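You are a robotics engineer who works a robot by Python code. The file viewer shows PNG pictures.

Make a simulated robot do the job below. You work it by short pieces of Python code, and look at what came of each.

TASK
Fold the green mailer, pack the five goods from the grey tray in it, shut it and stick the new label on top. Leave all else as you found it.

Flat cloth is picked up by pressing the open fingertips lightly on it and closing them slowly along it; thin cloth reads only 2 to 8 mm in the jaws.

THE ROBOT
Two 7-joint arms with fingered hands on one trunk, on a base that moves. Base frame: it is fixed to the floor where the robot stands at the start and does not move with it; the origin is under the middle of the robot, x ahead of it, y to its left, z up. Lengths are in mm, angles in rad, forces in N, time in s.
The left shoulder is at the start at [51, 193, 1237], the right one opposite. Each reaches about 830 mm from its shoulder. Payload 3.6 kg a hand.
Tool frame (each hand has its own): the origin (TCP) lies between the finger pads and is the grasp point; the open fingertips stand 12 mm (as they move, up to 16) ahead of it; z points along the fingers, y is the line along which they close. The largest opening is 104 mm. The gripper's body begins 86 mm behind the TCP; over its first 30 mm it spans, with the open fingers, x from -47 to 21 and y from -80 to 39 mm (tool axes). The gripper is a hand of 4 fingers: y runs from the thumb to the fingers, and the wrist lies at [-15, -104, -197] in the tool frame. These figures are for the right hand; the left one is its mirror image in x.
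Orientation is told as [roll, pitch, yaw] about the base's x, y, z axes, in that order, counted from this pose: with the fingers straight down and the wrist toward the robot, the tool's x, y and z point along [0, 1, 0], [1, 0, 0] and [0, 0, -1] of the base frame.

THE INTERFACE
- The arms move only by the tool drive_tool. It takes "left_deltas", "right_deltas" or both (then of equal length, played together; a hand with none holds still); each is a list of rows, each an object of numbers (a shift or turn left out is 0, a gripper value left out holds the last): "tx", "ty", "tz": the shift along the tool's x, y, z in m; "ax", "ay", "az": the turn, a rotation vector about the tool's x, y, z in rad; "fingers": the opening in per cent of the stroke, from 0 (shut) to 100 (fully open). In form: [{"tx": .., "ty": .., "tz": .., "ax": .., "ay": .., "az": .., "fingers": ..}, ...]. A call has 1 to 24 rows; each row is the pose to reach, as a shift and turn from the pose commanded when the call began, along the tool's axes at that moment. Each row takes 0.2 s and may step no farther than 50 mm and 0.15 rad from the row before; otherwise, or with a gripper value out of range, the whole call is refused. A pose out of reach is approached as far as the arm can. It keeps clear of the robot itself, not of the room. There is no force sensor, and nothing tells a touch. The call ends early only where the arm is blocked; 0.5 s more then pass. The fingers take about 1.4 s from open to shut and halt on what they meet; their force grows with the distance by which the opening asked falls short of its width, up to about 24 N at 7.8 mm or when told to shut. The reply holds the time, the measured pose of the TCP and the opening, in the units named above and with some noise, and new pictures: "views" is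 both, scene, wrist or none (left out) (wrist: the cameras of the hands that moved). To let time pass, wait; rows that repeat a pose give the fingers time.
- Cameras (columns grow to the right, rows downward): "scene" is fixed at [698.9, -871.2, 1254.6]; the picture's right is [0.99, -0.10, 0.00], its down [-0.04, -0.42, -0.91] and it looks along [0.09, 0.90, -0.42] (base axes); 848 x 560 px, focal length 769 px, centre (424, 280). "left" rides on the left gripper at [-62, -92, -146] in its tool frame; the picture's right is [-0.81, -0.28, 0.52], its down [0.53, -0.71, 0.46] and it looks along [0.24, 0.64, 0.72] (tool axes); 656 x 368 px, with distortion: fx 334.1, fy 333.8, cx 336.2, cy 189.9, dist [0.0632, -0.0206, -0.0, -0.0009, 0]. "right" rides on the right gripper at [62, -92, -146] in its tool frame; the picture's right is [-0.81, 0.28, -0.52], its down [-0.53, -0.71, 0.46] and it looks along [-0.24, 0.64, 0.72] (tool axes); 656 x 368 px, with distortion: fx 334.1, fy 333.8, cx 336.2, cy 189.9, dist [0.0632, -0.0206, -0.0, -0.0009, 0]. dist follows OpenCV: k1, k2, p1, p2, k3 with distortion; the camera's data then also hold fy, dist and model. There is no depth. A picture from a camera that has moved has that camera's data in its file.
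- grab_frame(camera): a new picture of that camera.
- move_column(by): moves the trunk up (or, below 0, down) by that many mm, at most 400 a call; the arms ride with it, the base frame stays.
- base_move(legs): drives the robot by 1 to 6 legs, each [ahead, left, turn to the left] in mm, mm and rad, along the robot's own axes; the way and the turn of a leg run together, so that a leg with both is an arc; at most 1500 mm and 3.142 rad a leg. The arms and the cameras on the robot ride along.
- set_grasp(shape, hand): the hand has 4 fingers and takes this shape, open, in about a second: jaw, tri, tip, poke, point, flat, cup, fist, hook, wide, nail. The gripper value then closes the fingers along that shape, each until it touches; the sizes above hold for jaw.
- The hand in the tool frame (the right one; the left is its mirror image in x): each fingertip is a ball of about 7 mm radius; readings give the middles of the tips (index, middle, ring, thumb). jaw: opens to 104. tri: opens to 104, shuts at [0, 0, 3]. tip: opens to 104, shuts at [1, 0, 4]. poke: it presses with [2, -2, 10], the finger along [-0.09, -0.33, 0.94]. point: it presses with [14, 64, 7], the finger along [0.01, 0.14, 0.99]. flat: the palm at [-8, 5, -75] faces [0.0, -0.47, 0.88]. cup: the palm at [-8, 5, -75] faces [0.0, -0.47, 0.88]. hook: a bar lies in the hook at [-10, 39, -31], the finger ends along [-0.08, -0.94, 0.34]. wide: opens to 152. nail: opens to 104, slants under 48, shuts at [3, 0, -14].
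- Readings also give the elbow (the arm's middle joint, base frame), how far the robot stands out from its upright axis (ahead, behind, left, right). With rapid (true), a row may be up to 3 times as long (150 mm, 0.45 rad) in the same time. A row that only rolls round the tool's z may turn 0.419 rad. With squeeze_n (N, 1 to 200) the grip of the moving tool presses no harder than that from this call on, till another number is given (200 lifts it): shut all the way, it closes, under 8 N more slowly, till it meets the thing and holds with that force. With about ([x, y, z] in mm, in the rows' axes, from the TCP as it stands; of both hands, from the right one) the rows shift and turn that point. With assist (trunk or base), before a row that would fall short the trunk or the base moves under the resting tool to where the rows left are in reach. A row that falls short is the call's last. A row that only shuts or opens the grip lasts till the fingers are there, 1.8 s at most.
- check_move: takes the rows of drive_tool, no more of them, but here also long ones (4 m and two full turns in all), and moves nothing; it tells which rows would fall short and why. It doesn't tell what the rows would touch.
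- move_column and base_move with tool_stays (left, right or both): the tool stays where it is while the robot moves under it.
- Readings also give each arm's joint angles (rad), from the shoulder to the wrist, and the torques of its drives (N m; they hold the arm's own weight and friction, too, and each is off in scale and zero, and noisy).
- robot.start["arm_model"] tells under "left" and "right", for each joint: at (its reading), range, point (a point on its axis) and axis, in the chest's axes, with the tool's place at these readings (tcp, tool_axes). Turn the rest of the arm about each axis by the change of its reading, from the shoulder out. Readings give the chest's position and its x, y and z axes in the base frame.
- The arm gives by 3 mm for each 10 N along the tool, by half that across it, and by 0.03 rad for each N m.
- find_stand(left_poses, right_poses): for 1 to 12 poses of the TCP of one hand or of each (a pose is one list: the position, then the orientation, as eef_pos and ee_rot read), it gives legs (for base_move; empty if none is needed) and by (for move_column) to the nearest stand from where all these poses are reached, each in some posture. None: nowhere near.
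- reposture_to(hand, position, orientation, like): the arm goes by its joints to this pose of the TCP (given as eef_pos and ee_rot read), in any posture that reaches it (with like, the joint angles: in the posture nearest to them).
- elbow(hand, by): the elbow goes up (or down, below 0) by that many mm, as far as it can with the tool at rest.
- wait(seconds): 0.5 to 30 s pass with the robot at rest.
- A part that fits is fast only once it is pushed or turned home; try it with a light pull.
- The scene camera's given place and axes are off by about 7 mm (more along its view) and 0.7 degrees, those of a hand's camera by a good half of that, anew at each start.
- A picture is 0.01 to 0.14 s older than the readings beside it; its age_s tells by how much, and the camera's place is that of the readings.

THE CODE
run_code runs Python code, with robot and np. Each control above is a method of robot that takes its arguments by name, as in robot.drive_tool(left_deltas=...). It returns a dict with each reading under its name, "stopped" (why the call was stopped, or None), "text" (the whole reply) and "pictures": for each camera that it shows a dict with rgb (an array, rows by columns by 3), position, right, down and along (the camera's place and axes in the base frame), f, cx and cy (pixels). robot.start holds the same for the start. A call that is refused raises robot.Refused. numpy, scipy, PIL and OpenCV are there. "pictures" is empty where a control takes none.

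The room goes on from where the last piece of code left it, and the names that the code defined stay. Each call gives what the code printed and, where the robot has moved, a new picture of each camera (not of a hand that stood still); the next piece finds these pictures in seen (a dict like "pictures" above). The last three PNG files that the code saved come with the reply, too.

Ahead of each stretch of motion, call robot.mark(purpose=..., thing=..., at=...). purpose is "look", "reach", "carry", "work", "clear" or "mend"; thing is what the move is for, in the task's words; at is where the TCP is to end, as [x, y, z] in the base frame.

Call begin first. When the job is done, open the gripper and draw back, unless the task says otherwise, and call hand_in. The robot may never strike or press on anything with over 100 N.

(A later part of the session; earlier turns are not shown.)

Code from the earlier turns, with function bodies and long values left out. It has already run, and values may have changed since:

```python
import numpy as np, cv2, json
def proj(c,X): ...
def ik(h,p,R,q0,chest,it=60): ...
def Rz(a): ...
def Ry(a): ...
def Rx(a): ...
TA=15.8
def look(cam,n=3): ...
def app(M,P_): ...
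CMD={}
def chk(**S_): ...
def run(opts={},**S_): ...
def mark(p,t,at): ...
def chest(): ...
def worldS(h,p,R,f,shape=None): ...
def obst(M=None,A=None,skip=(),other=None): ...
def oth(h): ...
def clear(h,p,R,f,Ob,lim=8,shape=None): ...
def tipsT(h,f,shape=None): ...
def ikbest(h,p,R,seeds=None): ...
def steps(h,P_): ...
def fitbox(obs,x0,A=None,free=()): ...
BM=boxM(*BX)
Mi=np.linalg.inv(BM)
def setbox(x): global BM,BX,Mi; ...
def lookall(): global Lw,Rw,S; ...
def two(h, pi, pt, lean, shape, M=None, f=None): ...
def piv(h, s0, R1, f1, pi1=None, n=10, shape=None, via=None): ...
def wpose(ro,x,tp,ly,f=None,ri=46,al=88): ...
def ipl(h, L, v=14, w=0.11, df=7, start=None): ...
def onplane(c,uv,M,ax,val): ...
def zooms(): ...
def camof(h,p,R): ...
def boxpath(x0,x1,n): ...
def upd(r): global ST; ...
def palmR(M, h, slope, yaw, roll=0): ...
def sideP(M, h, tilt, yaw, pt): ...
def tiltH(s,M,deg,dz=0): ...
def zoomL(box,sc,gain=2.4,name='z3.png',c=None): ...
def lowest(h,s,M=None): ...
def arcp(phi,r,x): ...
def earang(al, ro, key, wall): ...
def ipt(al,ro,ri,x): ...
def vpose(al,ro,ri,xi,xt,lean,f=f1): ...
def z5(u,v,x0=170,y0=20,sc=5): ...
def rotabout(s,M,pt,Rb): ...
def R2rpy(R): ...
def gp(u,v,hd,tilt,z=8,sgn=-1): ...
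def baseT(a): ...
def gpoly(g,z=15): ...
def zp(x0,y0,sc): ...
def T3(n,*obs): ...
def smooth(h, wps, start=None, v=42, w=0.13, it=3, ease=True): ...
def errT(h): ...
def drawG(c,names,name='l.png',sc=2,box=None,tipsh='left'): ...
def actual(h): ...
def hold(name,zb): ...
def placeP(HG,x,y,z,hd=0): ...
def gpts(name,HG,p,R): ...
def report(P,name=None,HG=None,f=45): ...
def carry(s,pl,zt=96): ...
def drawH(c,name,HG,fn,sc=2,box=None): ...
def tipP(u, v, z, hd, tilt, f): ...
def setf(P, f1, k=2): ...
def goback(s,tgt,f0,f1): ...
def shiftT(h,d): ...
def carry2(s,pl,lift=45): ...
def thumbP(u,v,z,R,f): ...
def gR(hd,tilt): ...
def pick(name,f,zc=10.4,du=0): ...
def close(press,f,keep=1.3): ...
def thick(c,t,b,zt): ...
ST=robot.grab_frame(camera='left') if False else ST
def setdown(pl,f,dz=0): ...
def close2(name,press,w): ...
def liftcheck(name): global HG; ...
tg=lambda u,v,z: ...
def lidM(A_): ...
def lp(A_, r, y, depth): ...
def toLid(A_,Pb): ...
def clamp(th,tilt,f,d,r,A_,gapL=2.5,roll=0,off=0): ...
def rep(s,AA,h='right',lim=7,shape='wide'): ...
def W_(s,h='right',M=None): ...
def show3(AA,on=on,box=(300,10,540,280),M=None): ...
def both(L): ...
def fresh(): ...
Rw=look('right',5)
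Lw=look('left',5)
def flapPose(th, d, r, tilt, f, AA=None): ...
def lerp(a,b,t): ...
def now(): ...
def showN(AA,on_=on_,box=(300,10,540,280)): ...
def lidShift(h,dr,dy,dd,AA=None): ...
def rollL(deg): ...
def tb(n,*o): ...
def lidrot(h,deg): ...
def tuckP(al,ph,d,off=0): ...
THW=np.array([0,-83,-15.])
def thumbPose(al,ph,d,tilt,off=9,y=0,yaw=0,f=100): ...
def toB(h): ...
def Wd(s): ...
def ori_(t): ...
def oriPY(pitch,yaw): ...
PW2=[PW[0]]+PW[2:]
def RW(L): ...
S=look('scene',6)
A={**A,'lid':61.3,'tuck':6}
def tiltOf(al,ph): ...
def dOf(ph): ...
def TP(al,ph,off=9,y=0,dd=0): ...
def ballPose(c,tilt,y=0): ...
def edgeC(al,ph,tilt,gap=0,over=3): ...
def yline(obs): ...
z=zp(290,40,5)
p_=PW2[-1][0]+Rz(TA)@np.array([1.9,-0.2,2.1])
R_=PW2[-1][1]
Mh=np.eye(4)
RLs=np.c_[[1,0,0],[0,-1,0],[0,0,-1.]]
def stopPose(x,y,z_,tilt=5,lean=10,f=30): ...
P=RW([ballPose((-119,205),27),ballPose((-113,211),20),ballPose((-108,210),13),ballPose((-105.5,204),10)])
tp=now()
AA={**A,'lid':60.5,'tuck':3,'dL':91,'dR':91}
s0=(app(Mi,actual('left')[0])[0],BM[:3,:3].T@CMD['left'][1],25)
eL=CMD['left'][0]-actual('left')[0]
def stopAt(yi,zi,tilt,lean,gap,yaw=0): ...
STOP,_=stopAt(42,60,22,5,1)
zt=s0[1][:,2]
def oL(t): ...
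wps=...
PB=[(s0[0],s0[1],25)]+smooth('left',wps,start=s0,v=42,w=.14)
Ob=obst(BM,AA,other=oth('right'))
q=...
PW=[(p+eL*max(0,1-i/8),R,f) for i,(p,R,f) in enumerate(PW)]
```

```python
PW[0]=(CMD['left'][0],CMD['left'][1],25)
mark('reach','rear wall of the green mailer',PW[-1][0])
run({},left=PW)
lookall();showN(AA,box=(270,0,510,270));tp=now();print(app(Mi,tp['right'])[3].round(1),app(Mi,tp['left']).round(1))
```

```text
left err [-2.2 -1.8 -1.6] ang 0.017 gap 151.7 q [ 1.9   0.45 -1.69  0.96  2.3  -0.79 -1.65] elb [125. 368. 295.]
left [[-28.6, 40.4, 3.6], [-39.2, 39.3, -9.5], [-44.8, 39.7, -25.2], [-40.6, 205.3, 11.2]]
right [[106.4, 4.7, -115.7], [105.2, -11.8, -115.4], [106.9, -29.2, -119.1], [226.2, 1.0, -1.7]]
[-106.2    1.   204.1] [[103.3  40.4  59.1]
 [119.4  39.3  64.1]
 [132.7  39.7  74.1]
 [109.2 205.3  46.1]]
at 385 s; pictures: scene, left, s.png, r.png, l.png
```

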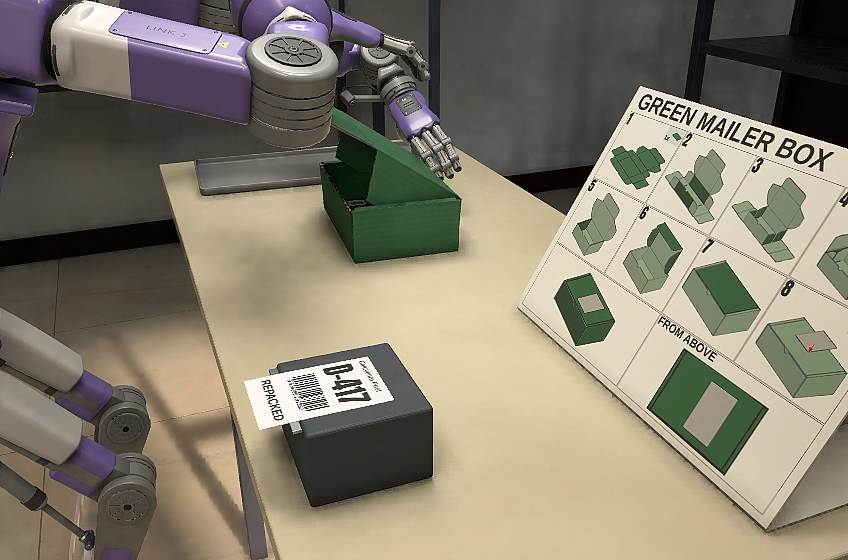

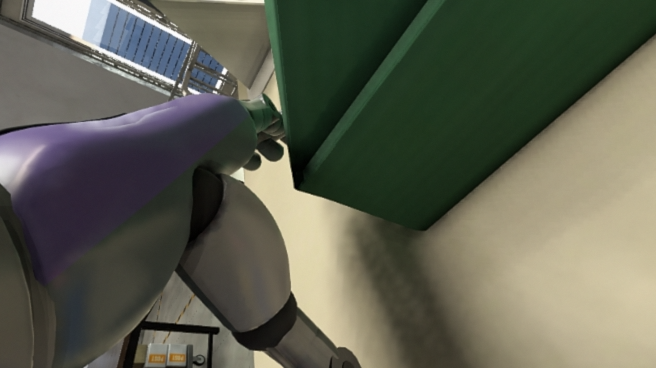

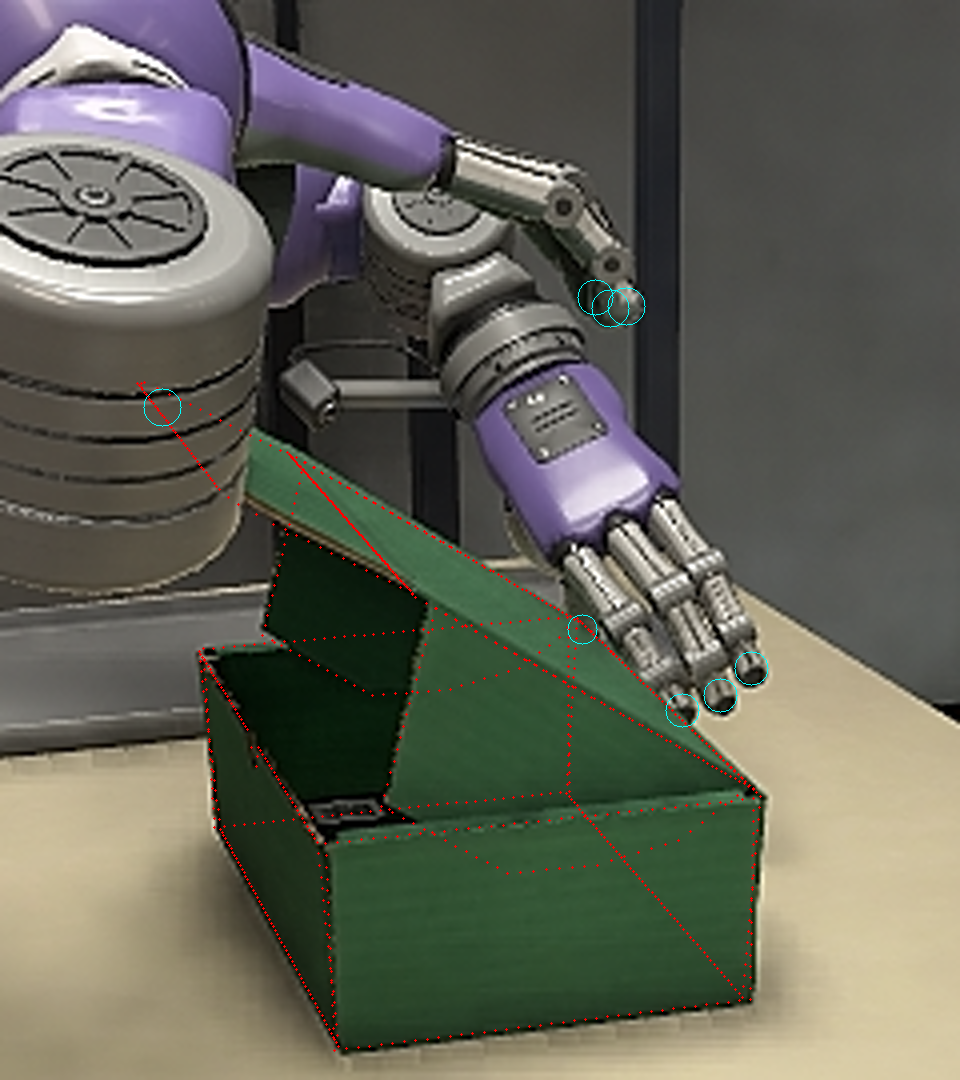

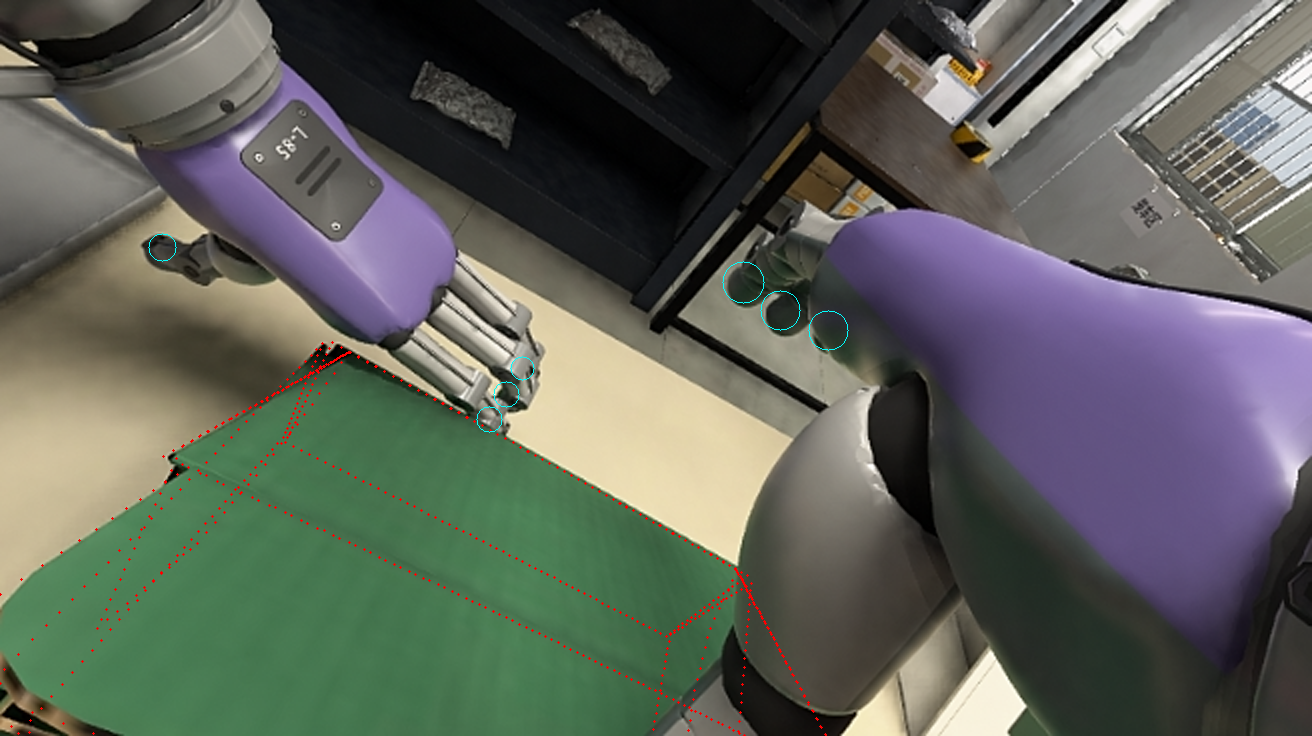

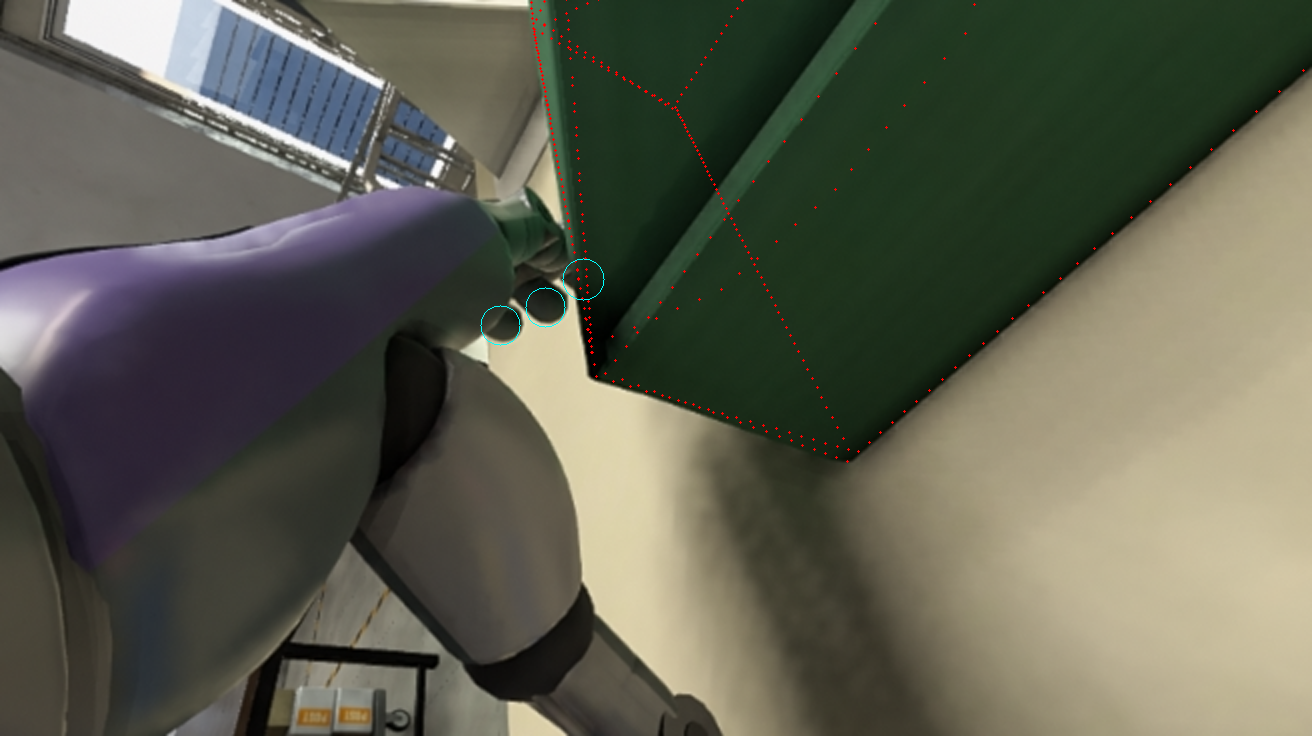

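```python
eoR=np.array([1.2,0.3,-2.2])
def edgeBall(al,ph,tilt,over):
    nu=np.radians(72-tilt);a=np.radians(38)
    return tuckP(al,ph,71)-8.0*np.array([np.cos(nu),0,-np.sin(nu)])+over*np.array([np.cos(a),0,-np.sin(a)])
L=[(57.5,6,14,2),(59,12,19,5),(60,20,23,7),(60,32,25,7),(60,45,26,5),(59.5,60,28,4)]
for a in L: print(edgeBall(*a).round(1))
P=RW([ballPose(edgeBall(*a),a[2]) for a in L])
print(steps('right',P));chk(right=P)
print(clear('right',*P[-1],obst(BM,{**A,'lid':63.5,'tuck':60},other=oth('left')),30))
mark('work','tuck flap of the green mailer',P[-1][0])
run({},right=P)
lookall();showN({**AA,'lid':63.5,'tuck':60},box=(270,0,510,270));tp=now();print(app(Mi,tp['right'])[3].round(1),ST['right_fingertips'][3],app(Mi,tp['left'])[0].round(1))
```

```text
[-110.4    0.   195.5]
[-114.3    0.   181.4]
[-117.3    0.   166.8]
[-118.5    0.   151.8]
[-117.8    0.   137.1]
[-111.3    0.   122. ]
(np.float64(13.5), np.float64(0.087))
6 rows: every row is in reach
right fingertips at the last pose, as now bent (base frame): [[788.0, 271.0, 1000.0], [792.0, 254.0, 999.0], [794.0, 238.0, 1003.0], [645.0, 237.0, 921.0]]
W259 tuck:th_9 -5
right err [-0.8 -1.   2.6] ang 0.007 gap 151.4 q [ 1.66  0.56 -1.45  2.29  0.07 -1.81  1.51] elb [  90. -267.  241.]
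left [[-26.7, 38.6, 4.9], [-39.7, 39.3, -7.4], [-46.1, 39.7, -22.8], [-40.0, 205.3, 13.3]]
right [[100.4, 5.6, -81.6], [99.3, -11.8, -81.1], [102.3, -27.9, -83.9], [185.7, 1.6, 60.3]]
[-109.2    1.6  120.1] [0.8, -83.6, -13.9] [101.9  38.6  60.1]
at 386 s; pictures: scene, right, s.png, r.png, l.png
```

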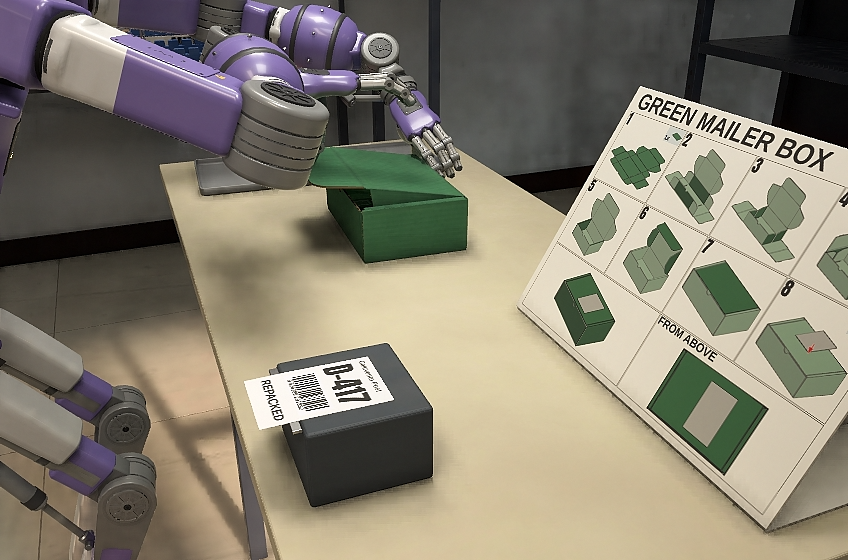

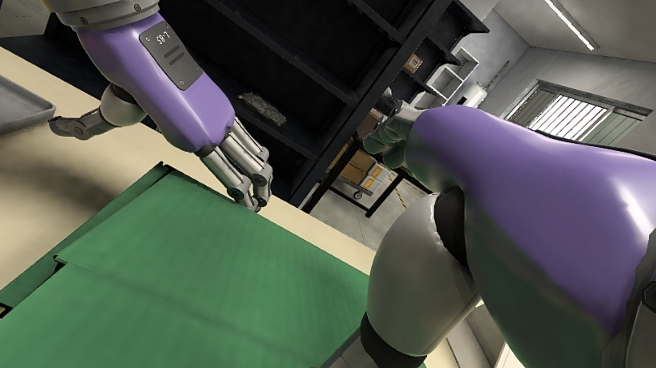

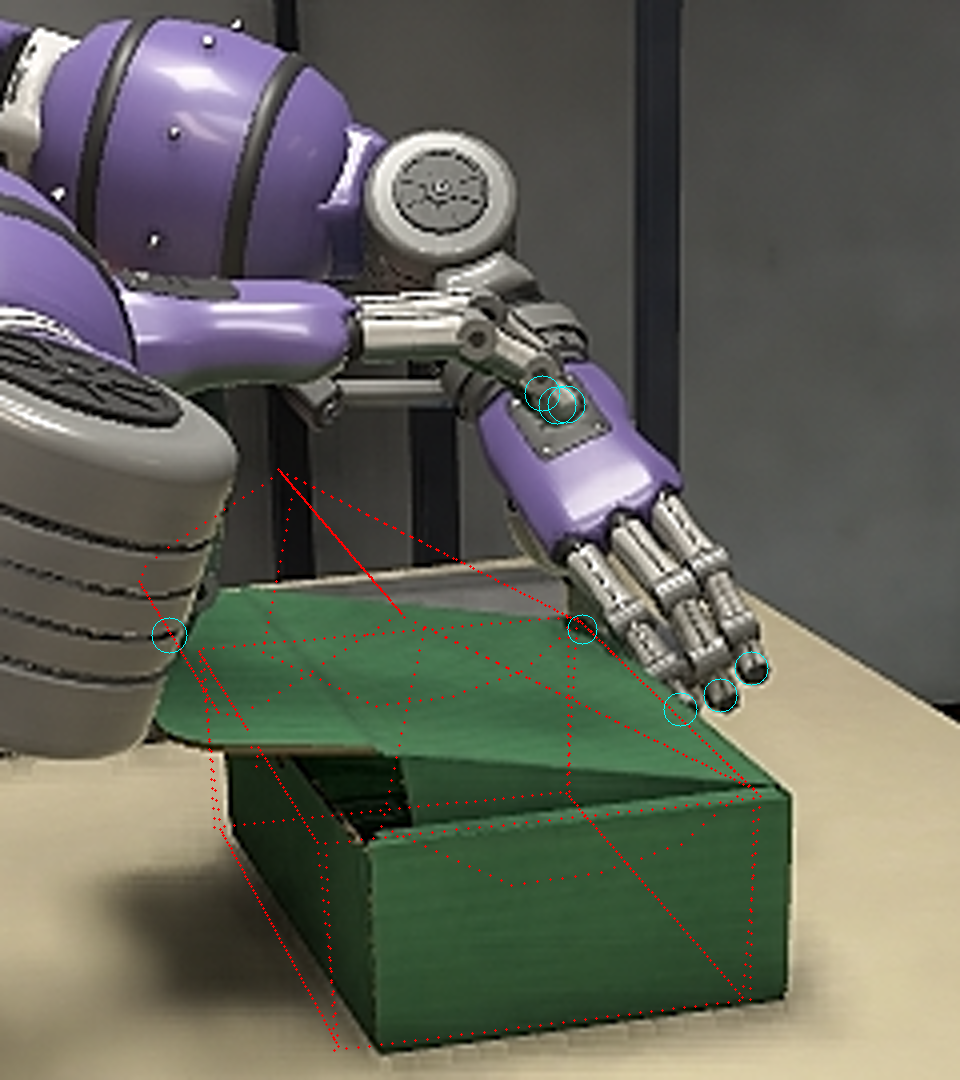

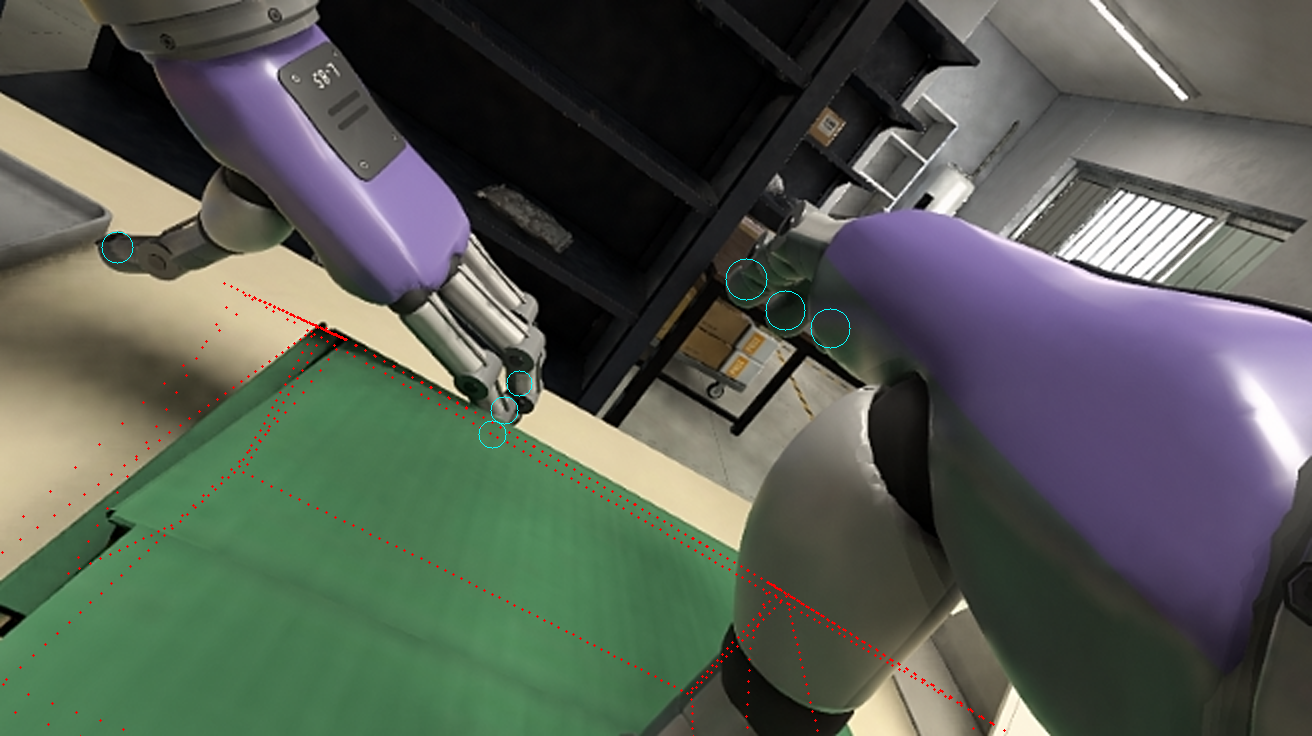

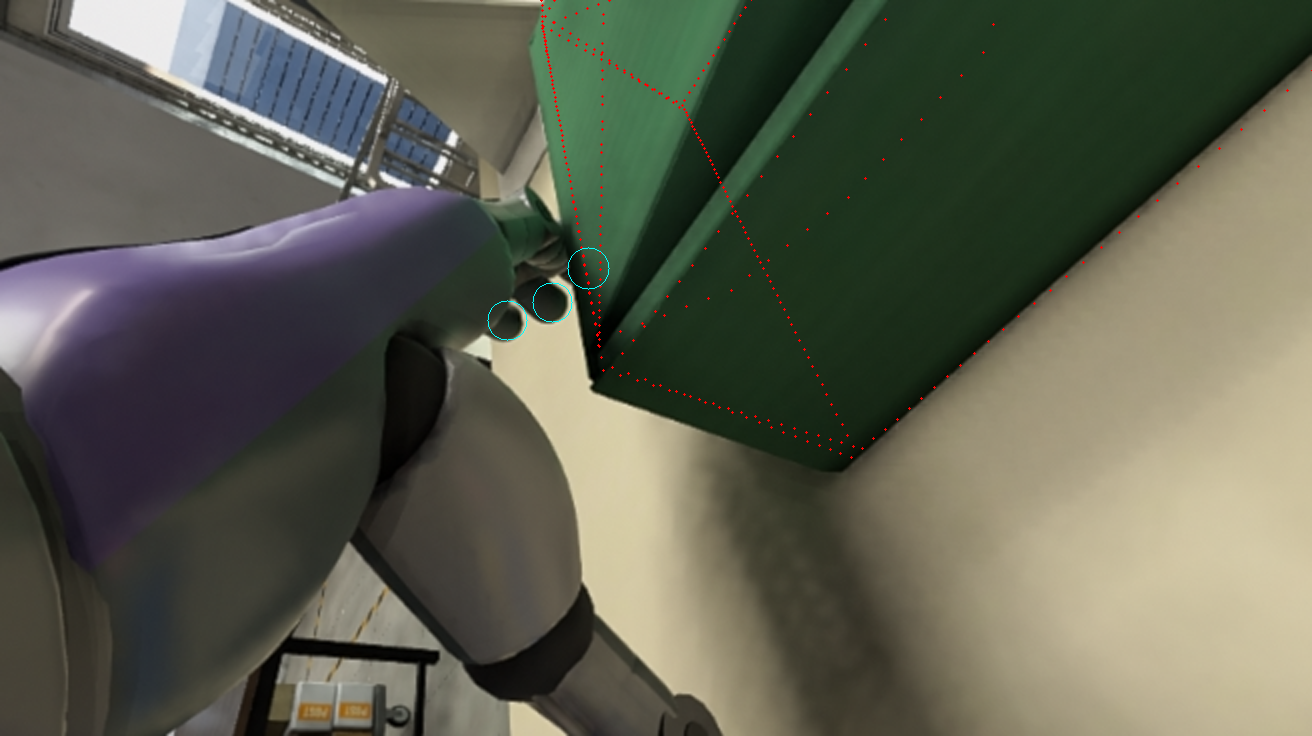

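```python
S=look('scene',6)
zoomL((290,100,490,280),5,1.8,'s.png',S)
zoomL((0,140,400,368),3,1.6,'r.png',Rw);zoomL((250,0,656,260),3,2.4,'l.png',Lw)
```

```text
at 386 s; pictures: s.png, r.png, l.png
```

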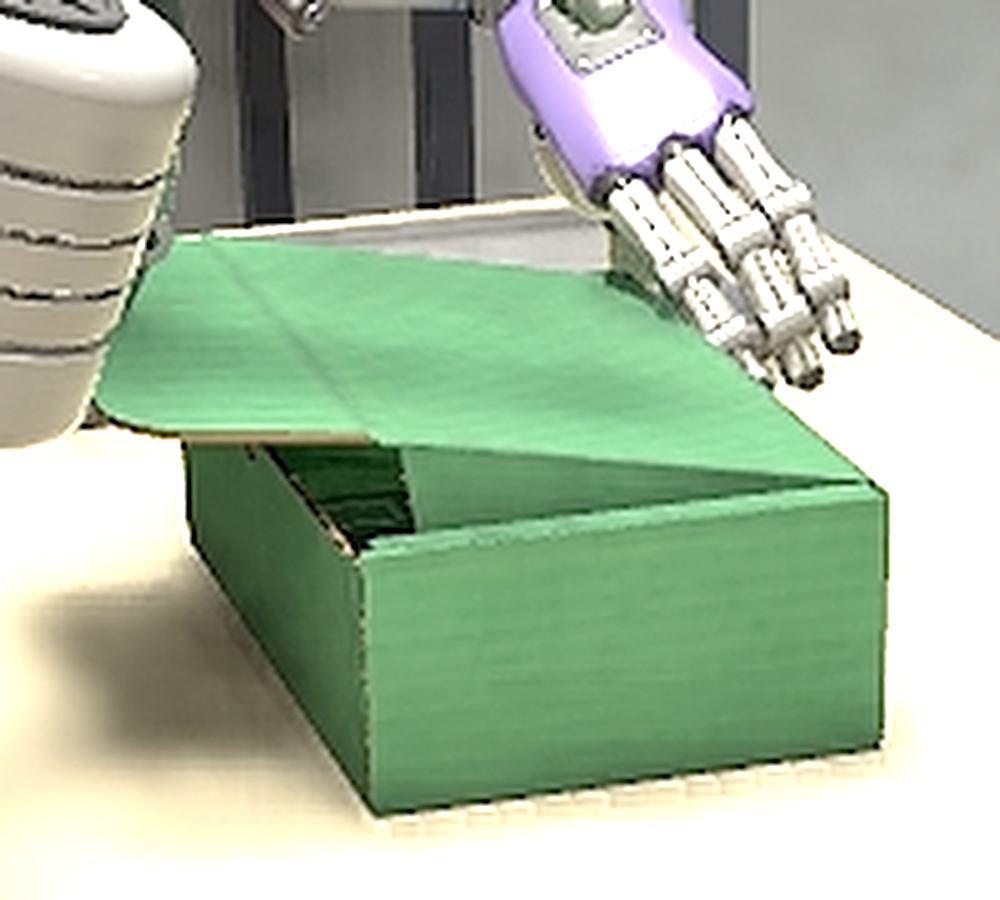

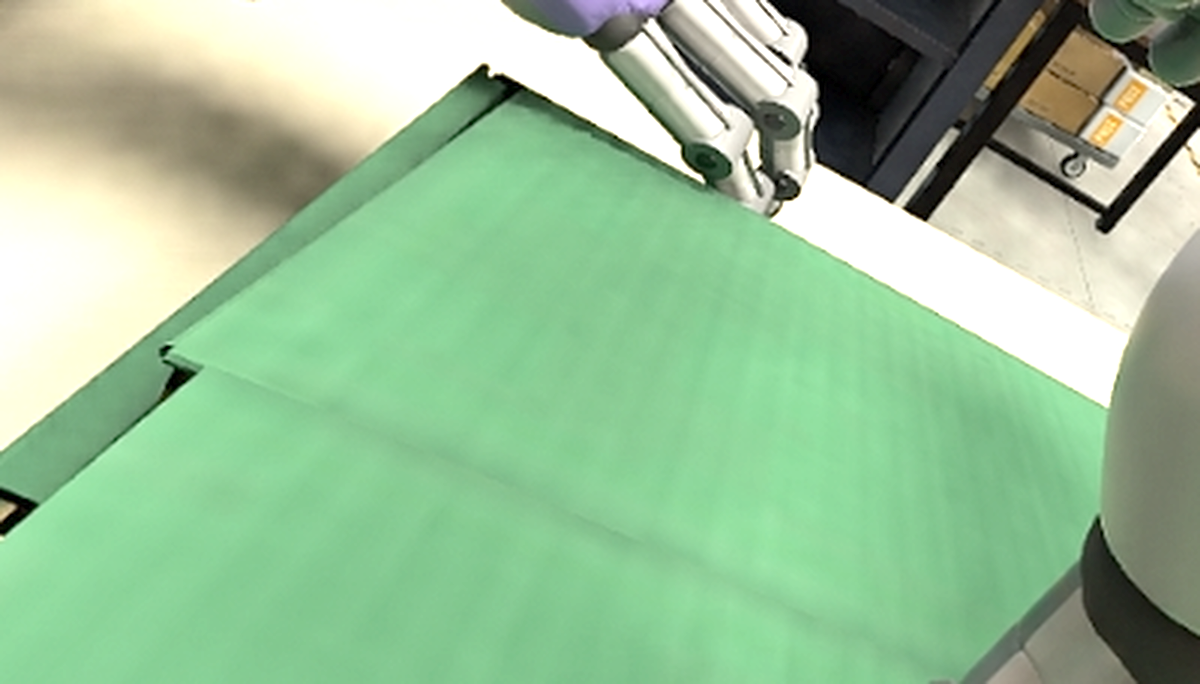

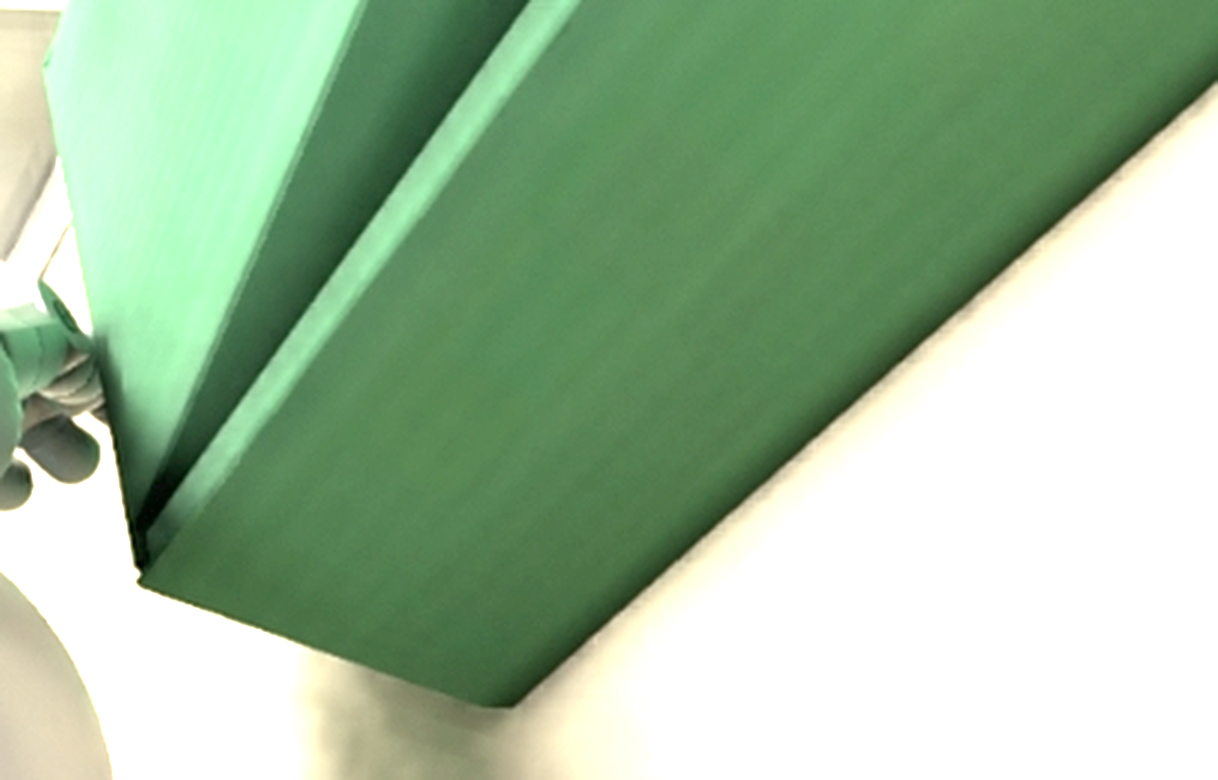

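```python
z=zp(290,100,5);zr=zp(0,140,3);zl=zp(250,0,3)
obs=[(S,z(375,815),'oR',0),(S,z(881,745),'oR',1),(S,z(190,541),'oL',0),(S,z(353,555),'f',6),(S,z(872,481),'lid',0),(S,z(372,441),'lid',1),(S,z(205,238),'lid',2),(S,z(884,493),'oR',2),
(Rw,zr(523,89),'lid',3),(Rw,zr(165,355),'lid',2),(Rw,zr(484,66),'oL',2),
(Lw,zl(505,708),'oL',1),(Lw,zl(140,582),'oL',2)]
x=fitbox(obs,[310,17,-1],{**A,'lid':84},free=('lid',));setbox(x);Mt=BM
tb('creaseL',(Rw,*zr(165,355)),(S,*z(205,238)));tb('oL2',(Rw,*zr(484,66)),(Lw,*zl(140,582)))
tp=now();print(app(Mi,tp['right'])[3].round(1),app(Mi,tp['left']).round(1))
from scipy.optimize import brentq
def phWall(al):
    C=tuckP(al,0,0);w=np.array([-82.3,0,78.])-C;df=np.linalg.norm(w)
    return np.degrees(np.arctan2(-w[0],w[2])-np.arcsin(1.5/df))-al,df
for al in (89,88,87,86,85,84,82,80,77,75,70,65): print(al,np.round(phWall(al),1))
```

```text
[314.5  14.4  -2.8] {'lid': 85.4} median 1.1 bad [('lid', 1, 7), ('lid', 2, 4)]
creaseL [[-69.3 107.7 105.7]] [0.1, 0.1]
oL2 [[ 78.8 119.4  77.6]] [0.8, 0.8]
[-119.     7.5  120.1] [[ 93.1  37.6  60.1]
 [110.6  37.6  64.1]
 [124.   37.6  74.1]
 [105.9 204.   46.1]]
89 [ 7.1 15.1]
88 [17.5 15.9]
87 [26.8 17.1]
86 [35.  18.6]
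85 [42.  20.4]
84 [47.9 22.4]
82 [57.3 26.7]
80 [64.3 31.3]
77 [72.  38.7]
75 [76.  43.7]
70 [83.6 56.5]
65 [89.3 69.5]
at 386 s; pictures: scene
```

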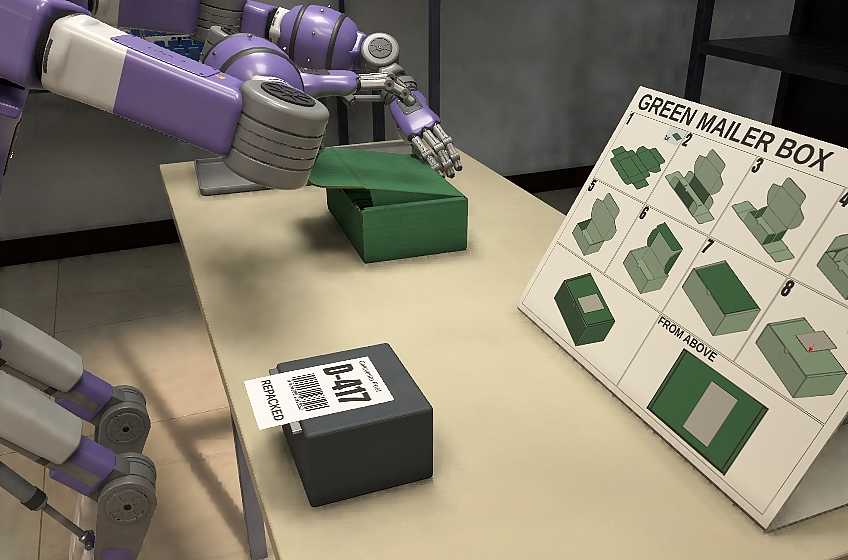

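```python
HX=79.3;YB=7.5
def dRoll(al,ph,tilt,d0=51.5,rel0=(84-90-28)): return d0-7.5*np.radians((al+ph-90-tilt)-rel0)
def faceP(al,ph,tilt,over,dd=0): return ballPose(tuckP(al,ph,dRoll(al,ph,tilt)+dd,9-over),tilt,YB)
print(tuckP(79.5,4.5,51.5,9),[ (a,np.round(phWall(a),1).tolist()) for a in (88.3,87,85,82.5,80)])
L=[(84,5,22,0),(88,6,16,1),(88.3,15,15,3),(87,28,22,4),(85,43,31,4),(82.5,56,39,4)]
eoR=np.array([0.6,1.0,-2.4])
P=RW([faceP(*a) for a in L]);print([ (faceP(*a)[0]+faceP(*a)[1]@THW).round().tolist() for a in L])
sL=(*CMD['left'],100)
PL=[(lambda s:(s[0]+[0,0,-1.0*t],s[1],100))(rotabout(sL,BM,(80.5,45,79),Ry(-10*t))) for t in (.5,1,1,1,1,1)]
AA={**A,'lid':87,'b':88,'dL':91,'dR':91}
print(clear('left',*PL[-1],obst(BM,AA),12),clear('right',*P[-1],obst(BM,{**AA,'lid':84.5,'tuck':56},other=oth('left')),20),steps('right',P));chk(right=P,left=PL)
mark('work','tuck flap of the green mailer',P[-1][0])
run({},right=P,left=PL)
lookall();showN({**AA,'lid':84.5,'tuck':56},box=(270,40,510,290));tp=now();print(app(Mi,tp['right'])[3].round(1),ST['right_fingertips'][3],app(Mi,tp['left'])[0].round(1))
```

```text
[-116.99047522    0.          119.89588845] [(88.3, [16.0, 14.0]), (87, [29.4, 15.7]), (85, [45.0, 19.2]), (82.5, [58.1, 24.5]), (80, [66.9, 30.4])]
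[[-118.0, 8.0, 104.0], [-118.0, 8.0, 88.0], [-117.0, 8.0, 78.0], [-113.0, 8.0, 71.0], [-108.0, 8.0, 67.0], [-102.0, 8.0, 67.0]]
W511 b:f0_5 -3, lid:f0_5 -3 W282 f:th_6 6, lid:th_5 17, tuck:th_9 -5 (np.float64(27.7), np.float64(0.157))
6 rows: every row is in reach
left fingertips at the last pose, as now bent (base frame): [[848.0, 316.0, 862.0], [864.0, 321.0, 870.0], [876.0, 323.0, 882.0], [826.0, 482.0, 851.0]]
right fingertips at the last pose, as now bent (base frame): [[788.0, 278.0, 971.0], [793.0, 262.0, 971.0], [795.0, 245.0, 974.0], [665.0, 245.0, 866.0]]
Traceback (most recent call last):
  File "code316", line 13, in <module>
    run({},right=P,left=PL)
    ~~~^^^^^^^^^^^^^^^^^^^^
  File "code12", line 36, in run
    r=upd(robot.drive_tool(**{h+'_deltas':rows(h,v[i:i+m]) for h,v in S_.items()},**opts))
          ~~~~~~~~~~~~~~~~^^^^^^^^^^^^^^^^^^^^^^^^^^^^^^^^^^^^^^^^^^^^^^^^^^^^^^^^^^^^^^^
Refused: row 5 steps farther than a row can; nothing moved
at 386 s; pictures: scene
```

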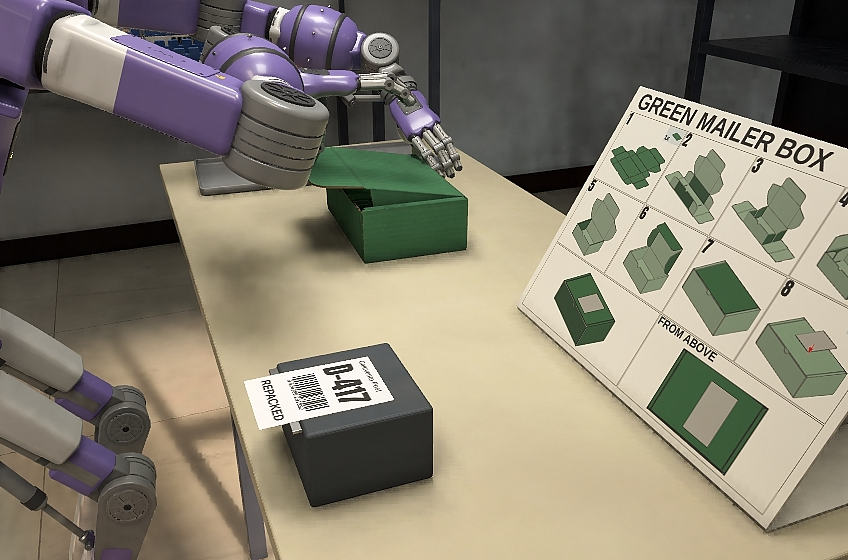

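```python
HX=79.0;LL=150
L=[(84,5,22,0),(88,6,18,1),(88.3,16,18,3),(87,30,24,4),(85,44,31.5,4),(82.8,56,39,4)]
P=RW([faceP(*a) for a in L]);print([ (faceP(*a)[0]+faceP(*a)[1]@THW).round().tolist() for a in L],steps('right',P))
mark('work','tuck flap of the green mailer',P[-1][0])
run({},right=P,left=PL)
lookall();showN({**AA,'lid':84.8,'tuck':56},box=(270,40,510,290));tp=now();print(app(Mi,tp['right'])[3].round(1),ST['right_fingertips'][3],app(Mi,tp['left'])[0].round(1))
```

```text
[[-120.0, 8.0, 104.0], [-120.0, 8.0, 88.0], [-118.0, 8.0, 77.0], [-115.0, 8.0, 70.0], [-109.0, 8.0, 66.0], [-104.0, 8.0, 66.0]] (np.float64(27.3), np.float64(0.131))
right err [-3.7  1.   3.1] ang 0.018 gap 151.9 q [ 1.57  0.57 -1.62  2.21 -0.28 -1.7   1.59] elb [  78. -269.  211.]
left err [-1.3 -2.4 -0.9] ang 0.021 gap 150.9 q [ 1.88  0.53 -1.68  1.13  2.22 -0.59 -1.68] elb [111. 393. 289.]
left [[-22.2, 40.3, 14.2], [-33.9, 38.4, 4.7], [-44.5, 37.6, -8.8], [-35.5, 203.8, 23.6]]
right [[63.6, 14.0, -83.8], [62.5, -3.6, -83.9], [64.7, -19.7, -87.7], [179.2, 8.1, 35.6]]
[-103.5    8.1   65.1] [0.4, -84.7, -15.8] [98.9 40.3 61.1]
at 388 s; pictures: scene, right, left, s.png, r.png, l.png
```

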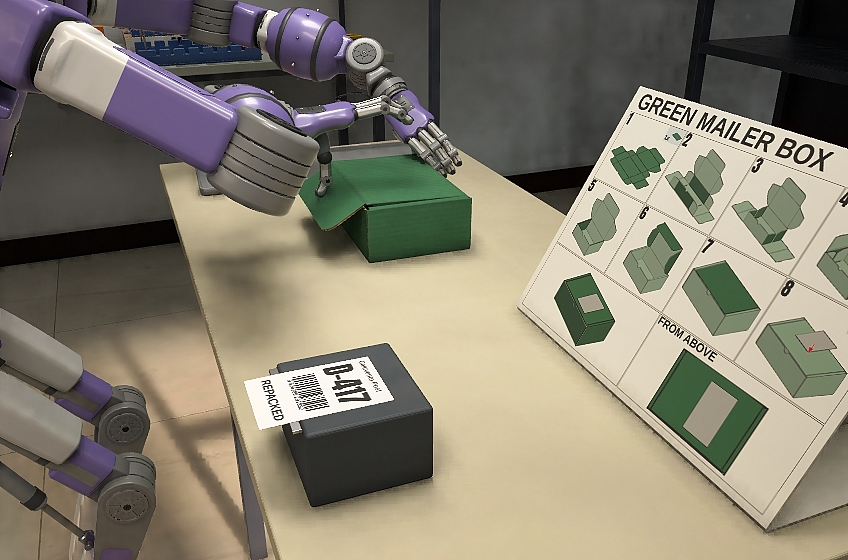

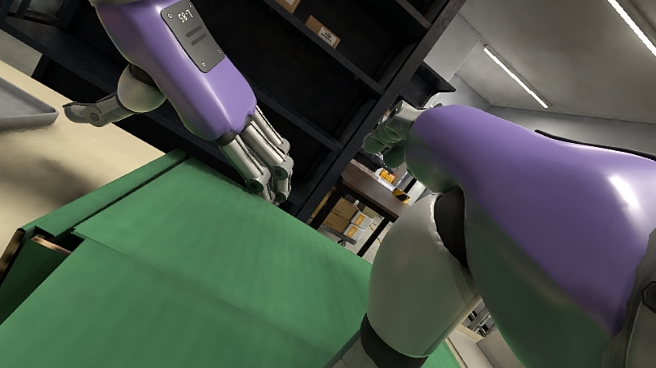

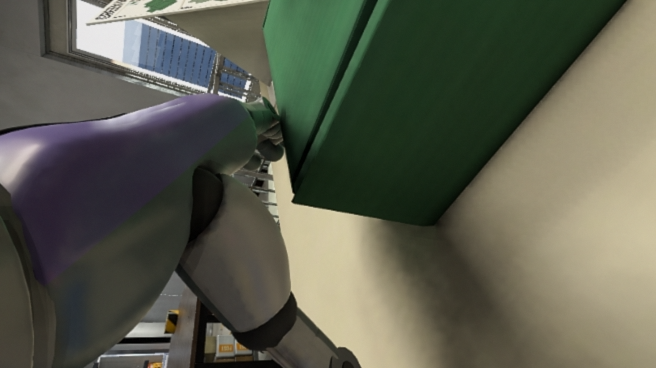

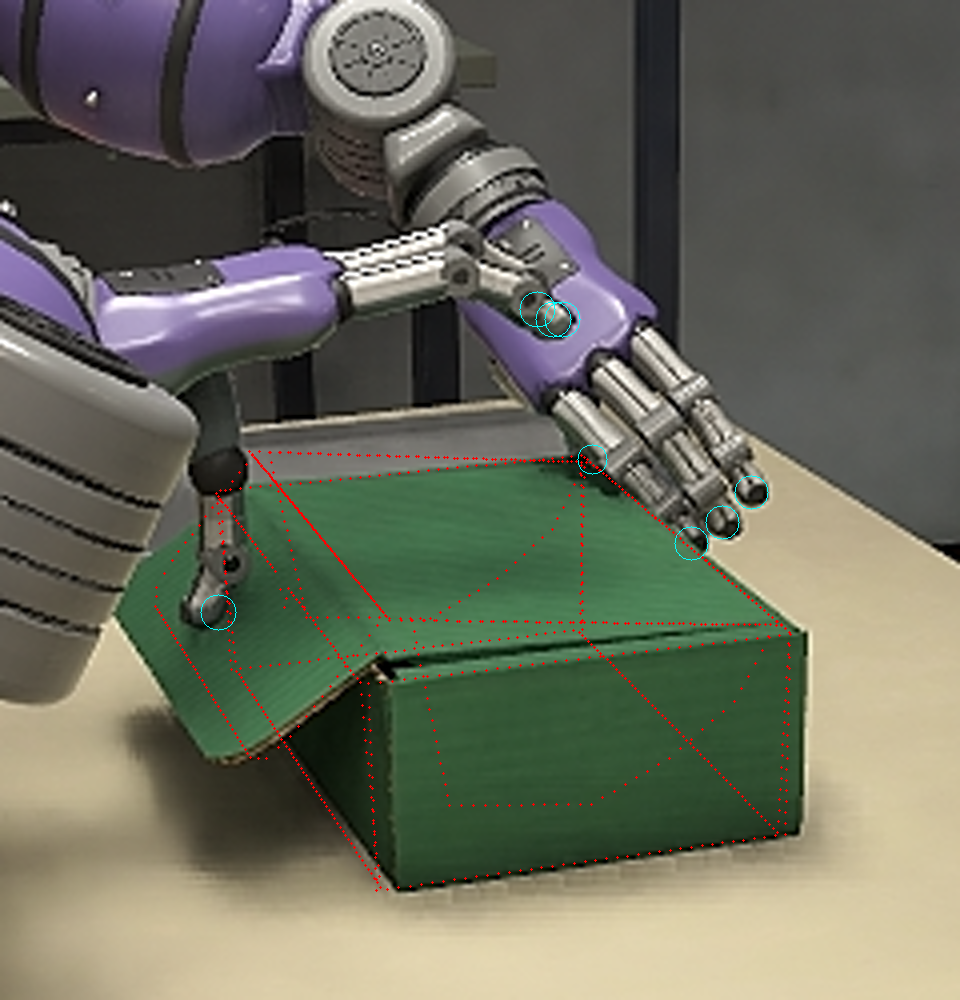

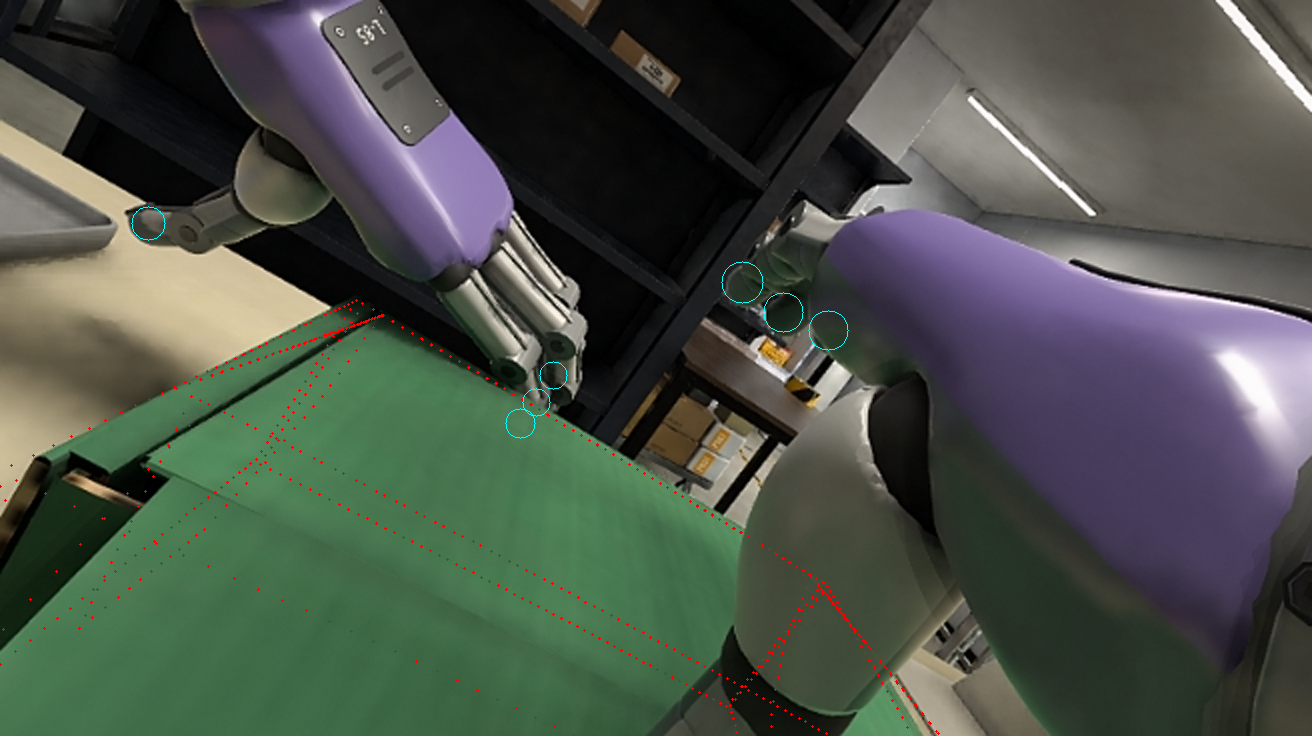

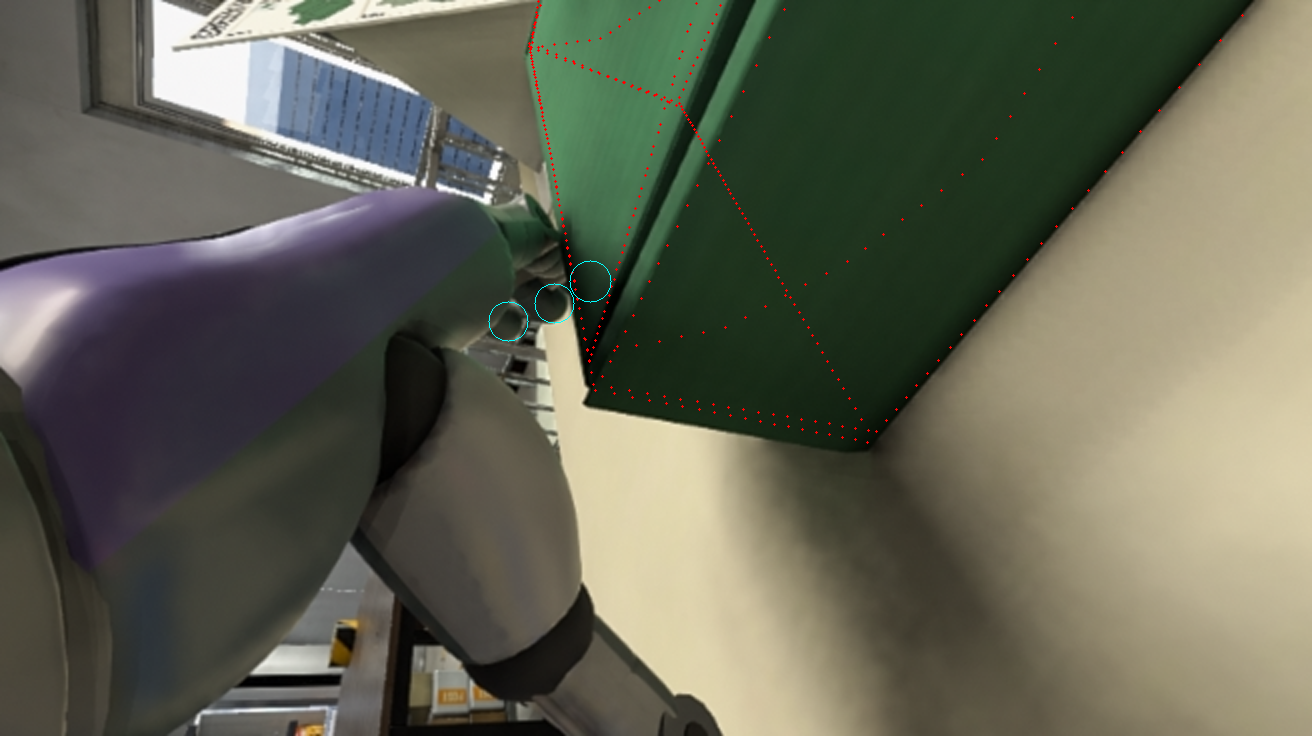

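```python
S=look('scene',6)
zoomL((290,130,490,280),6,1.8,'s.png',S)
zoomL((0,140,220,340),5,1.8,'r.png',Rw)
```

```text
at 388 s; pictures: s.png, r.png
```

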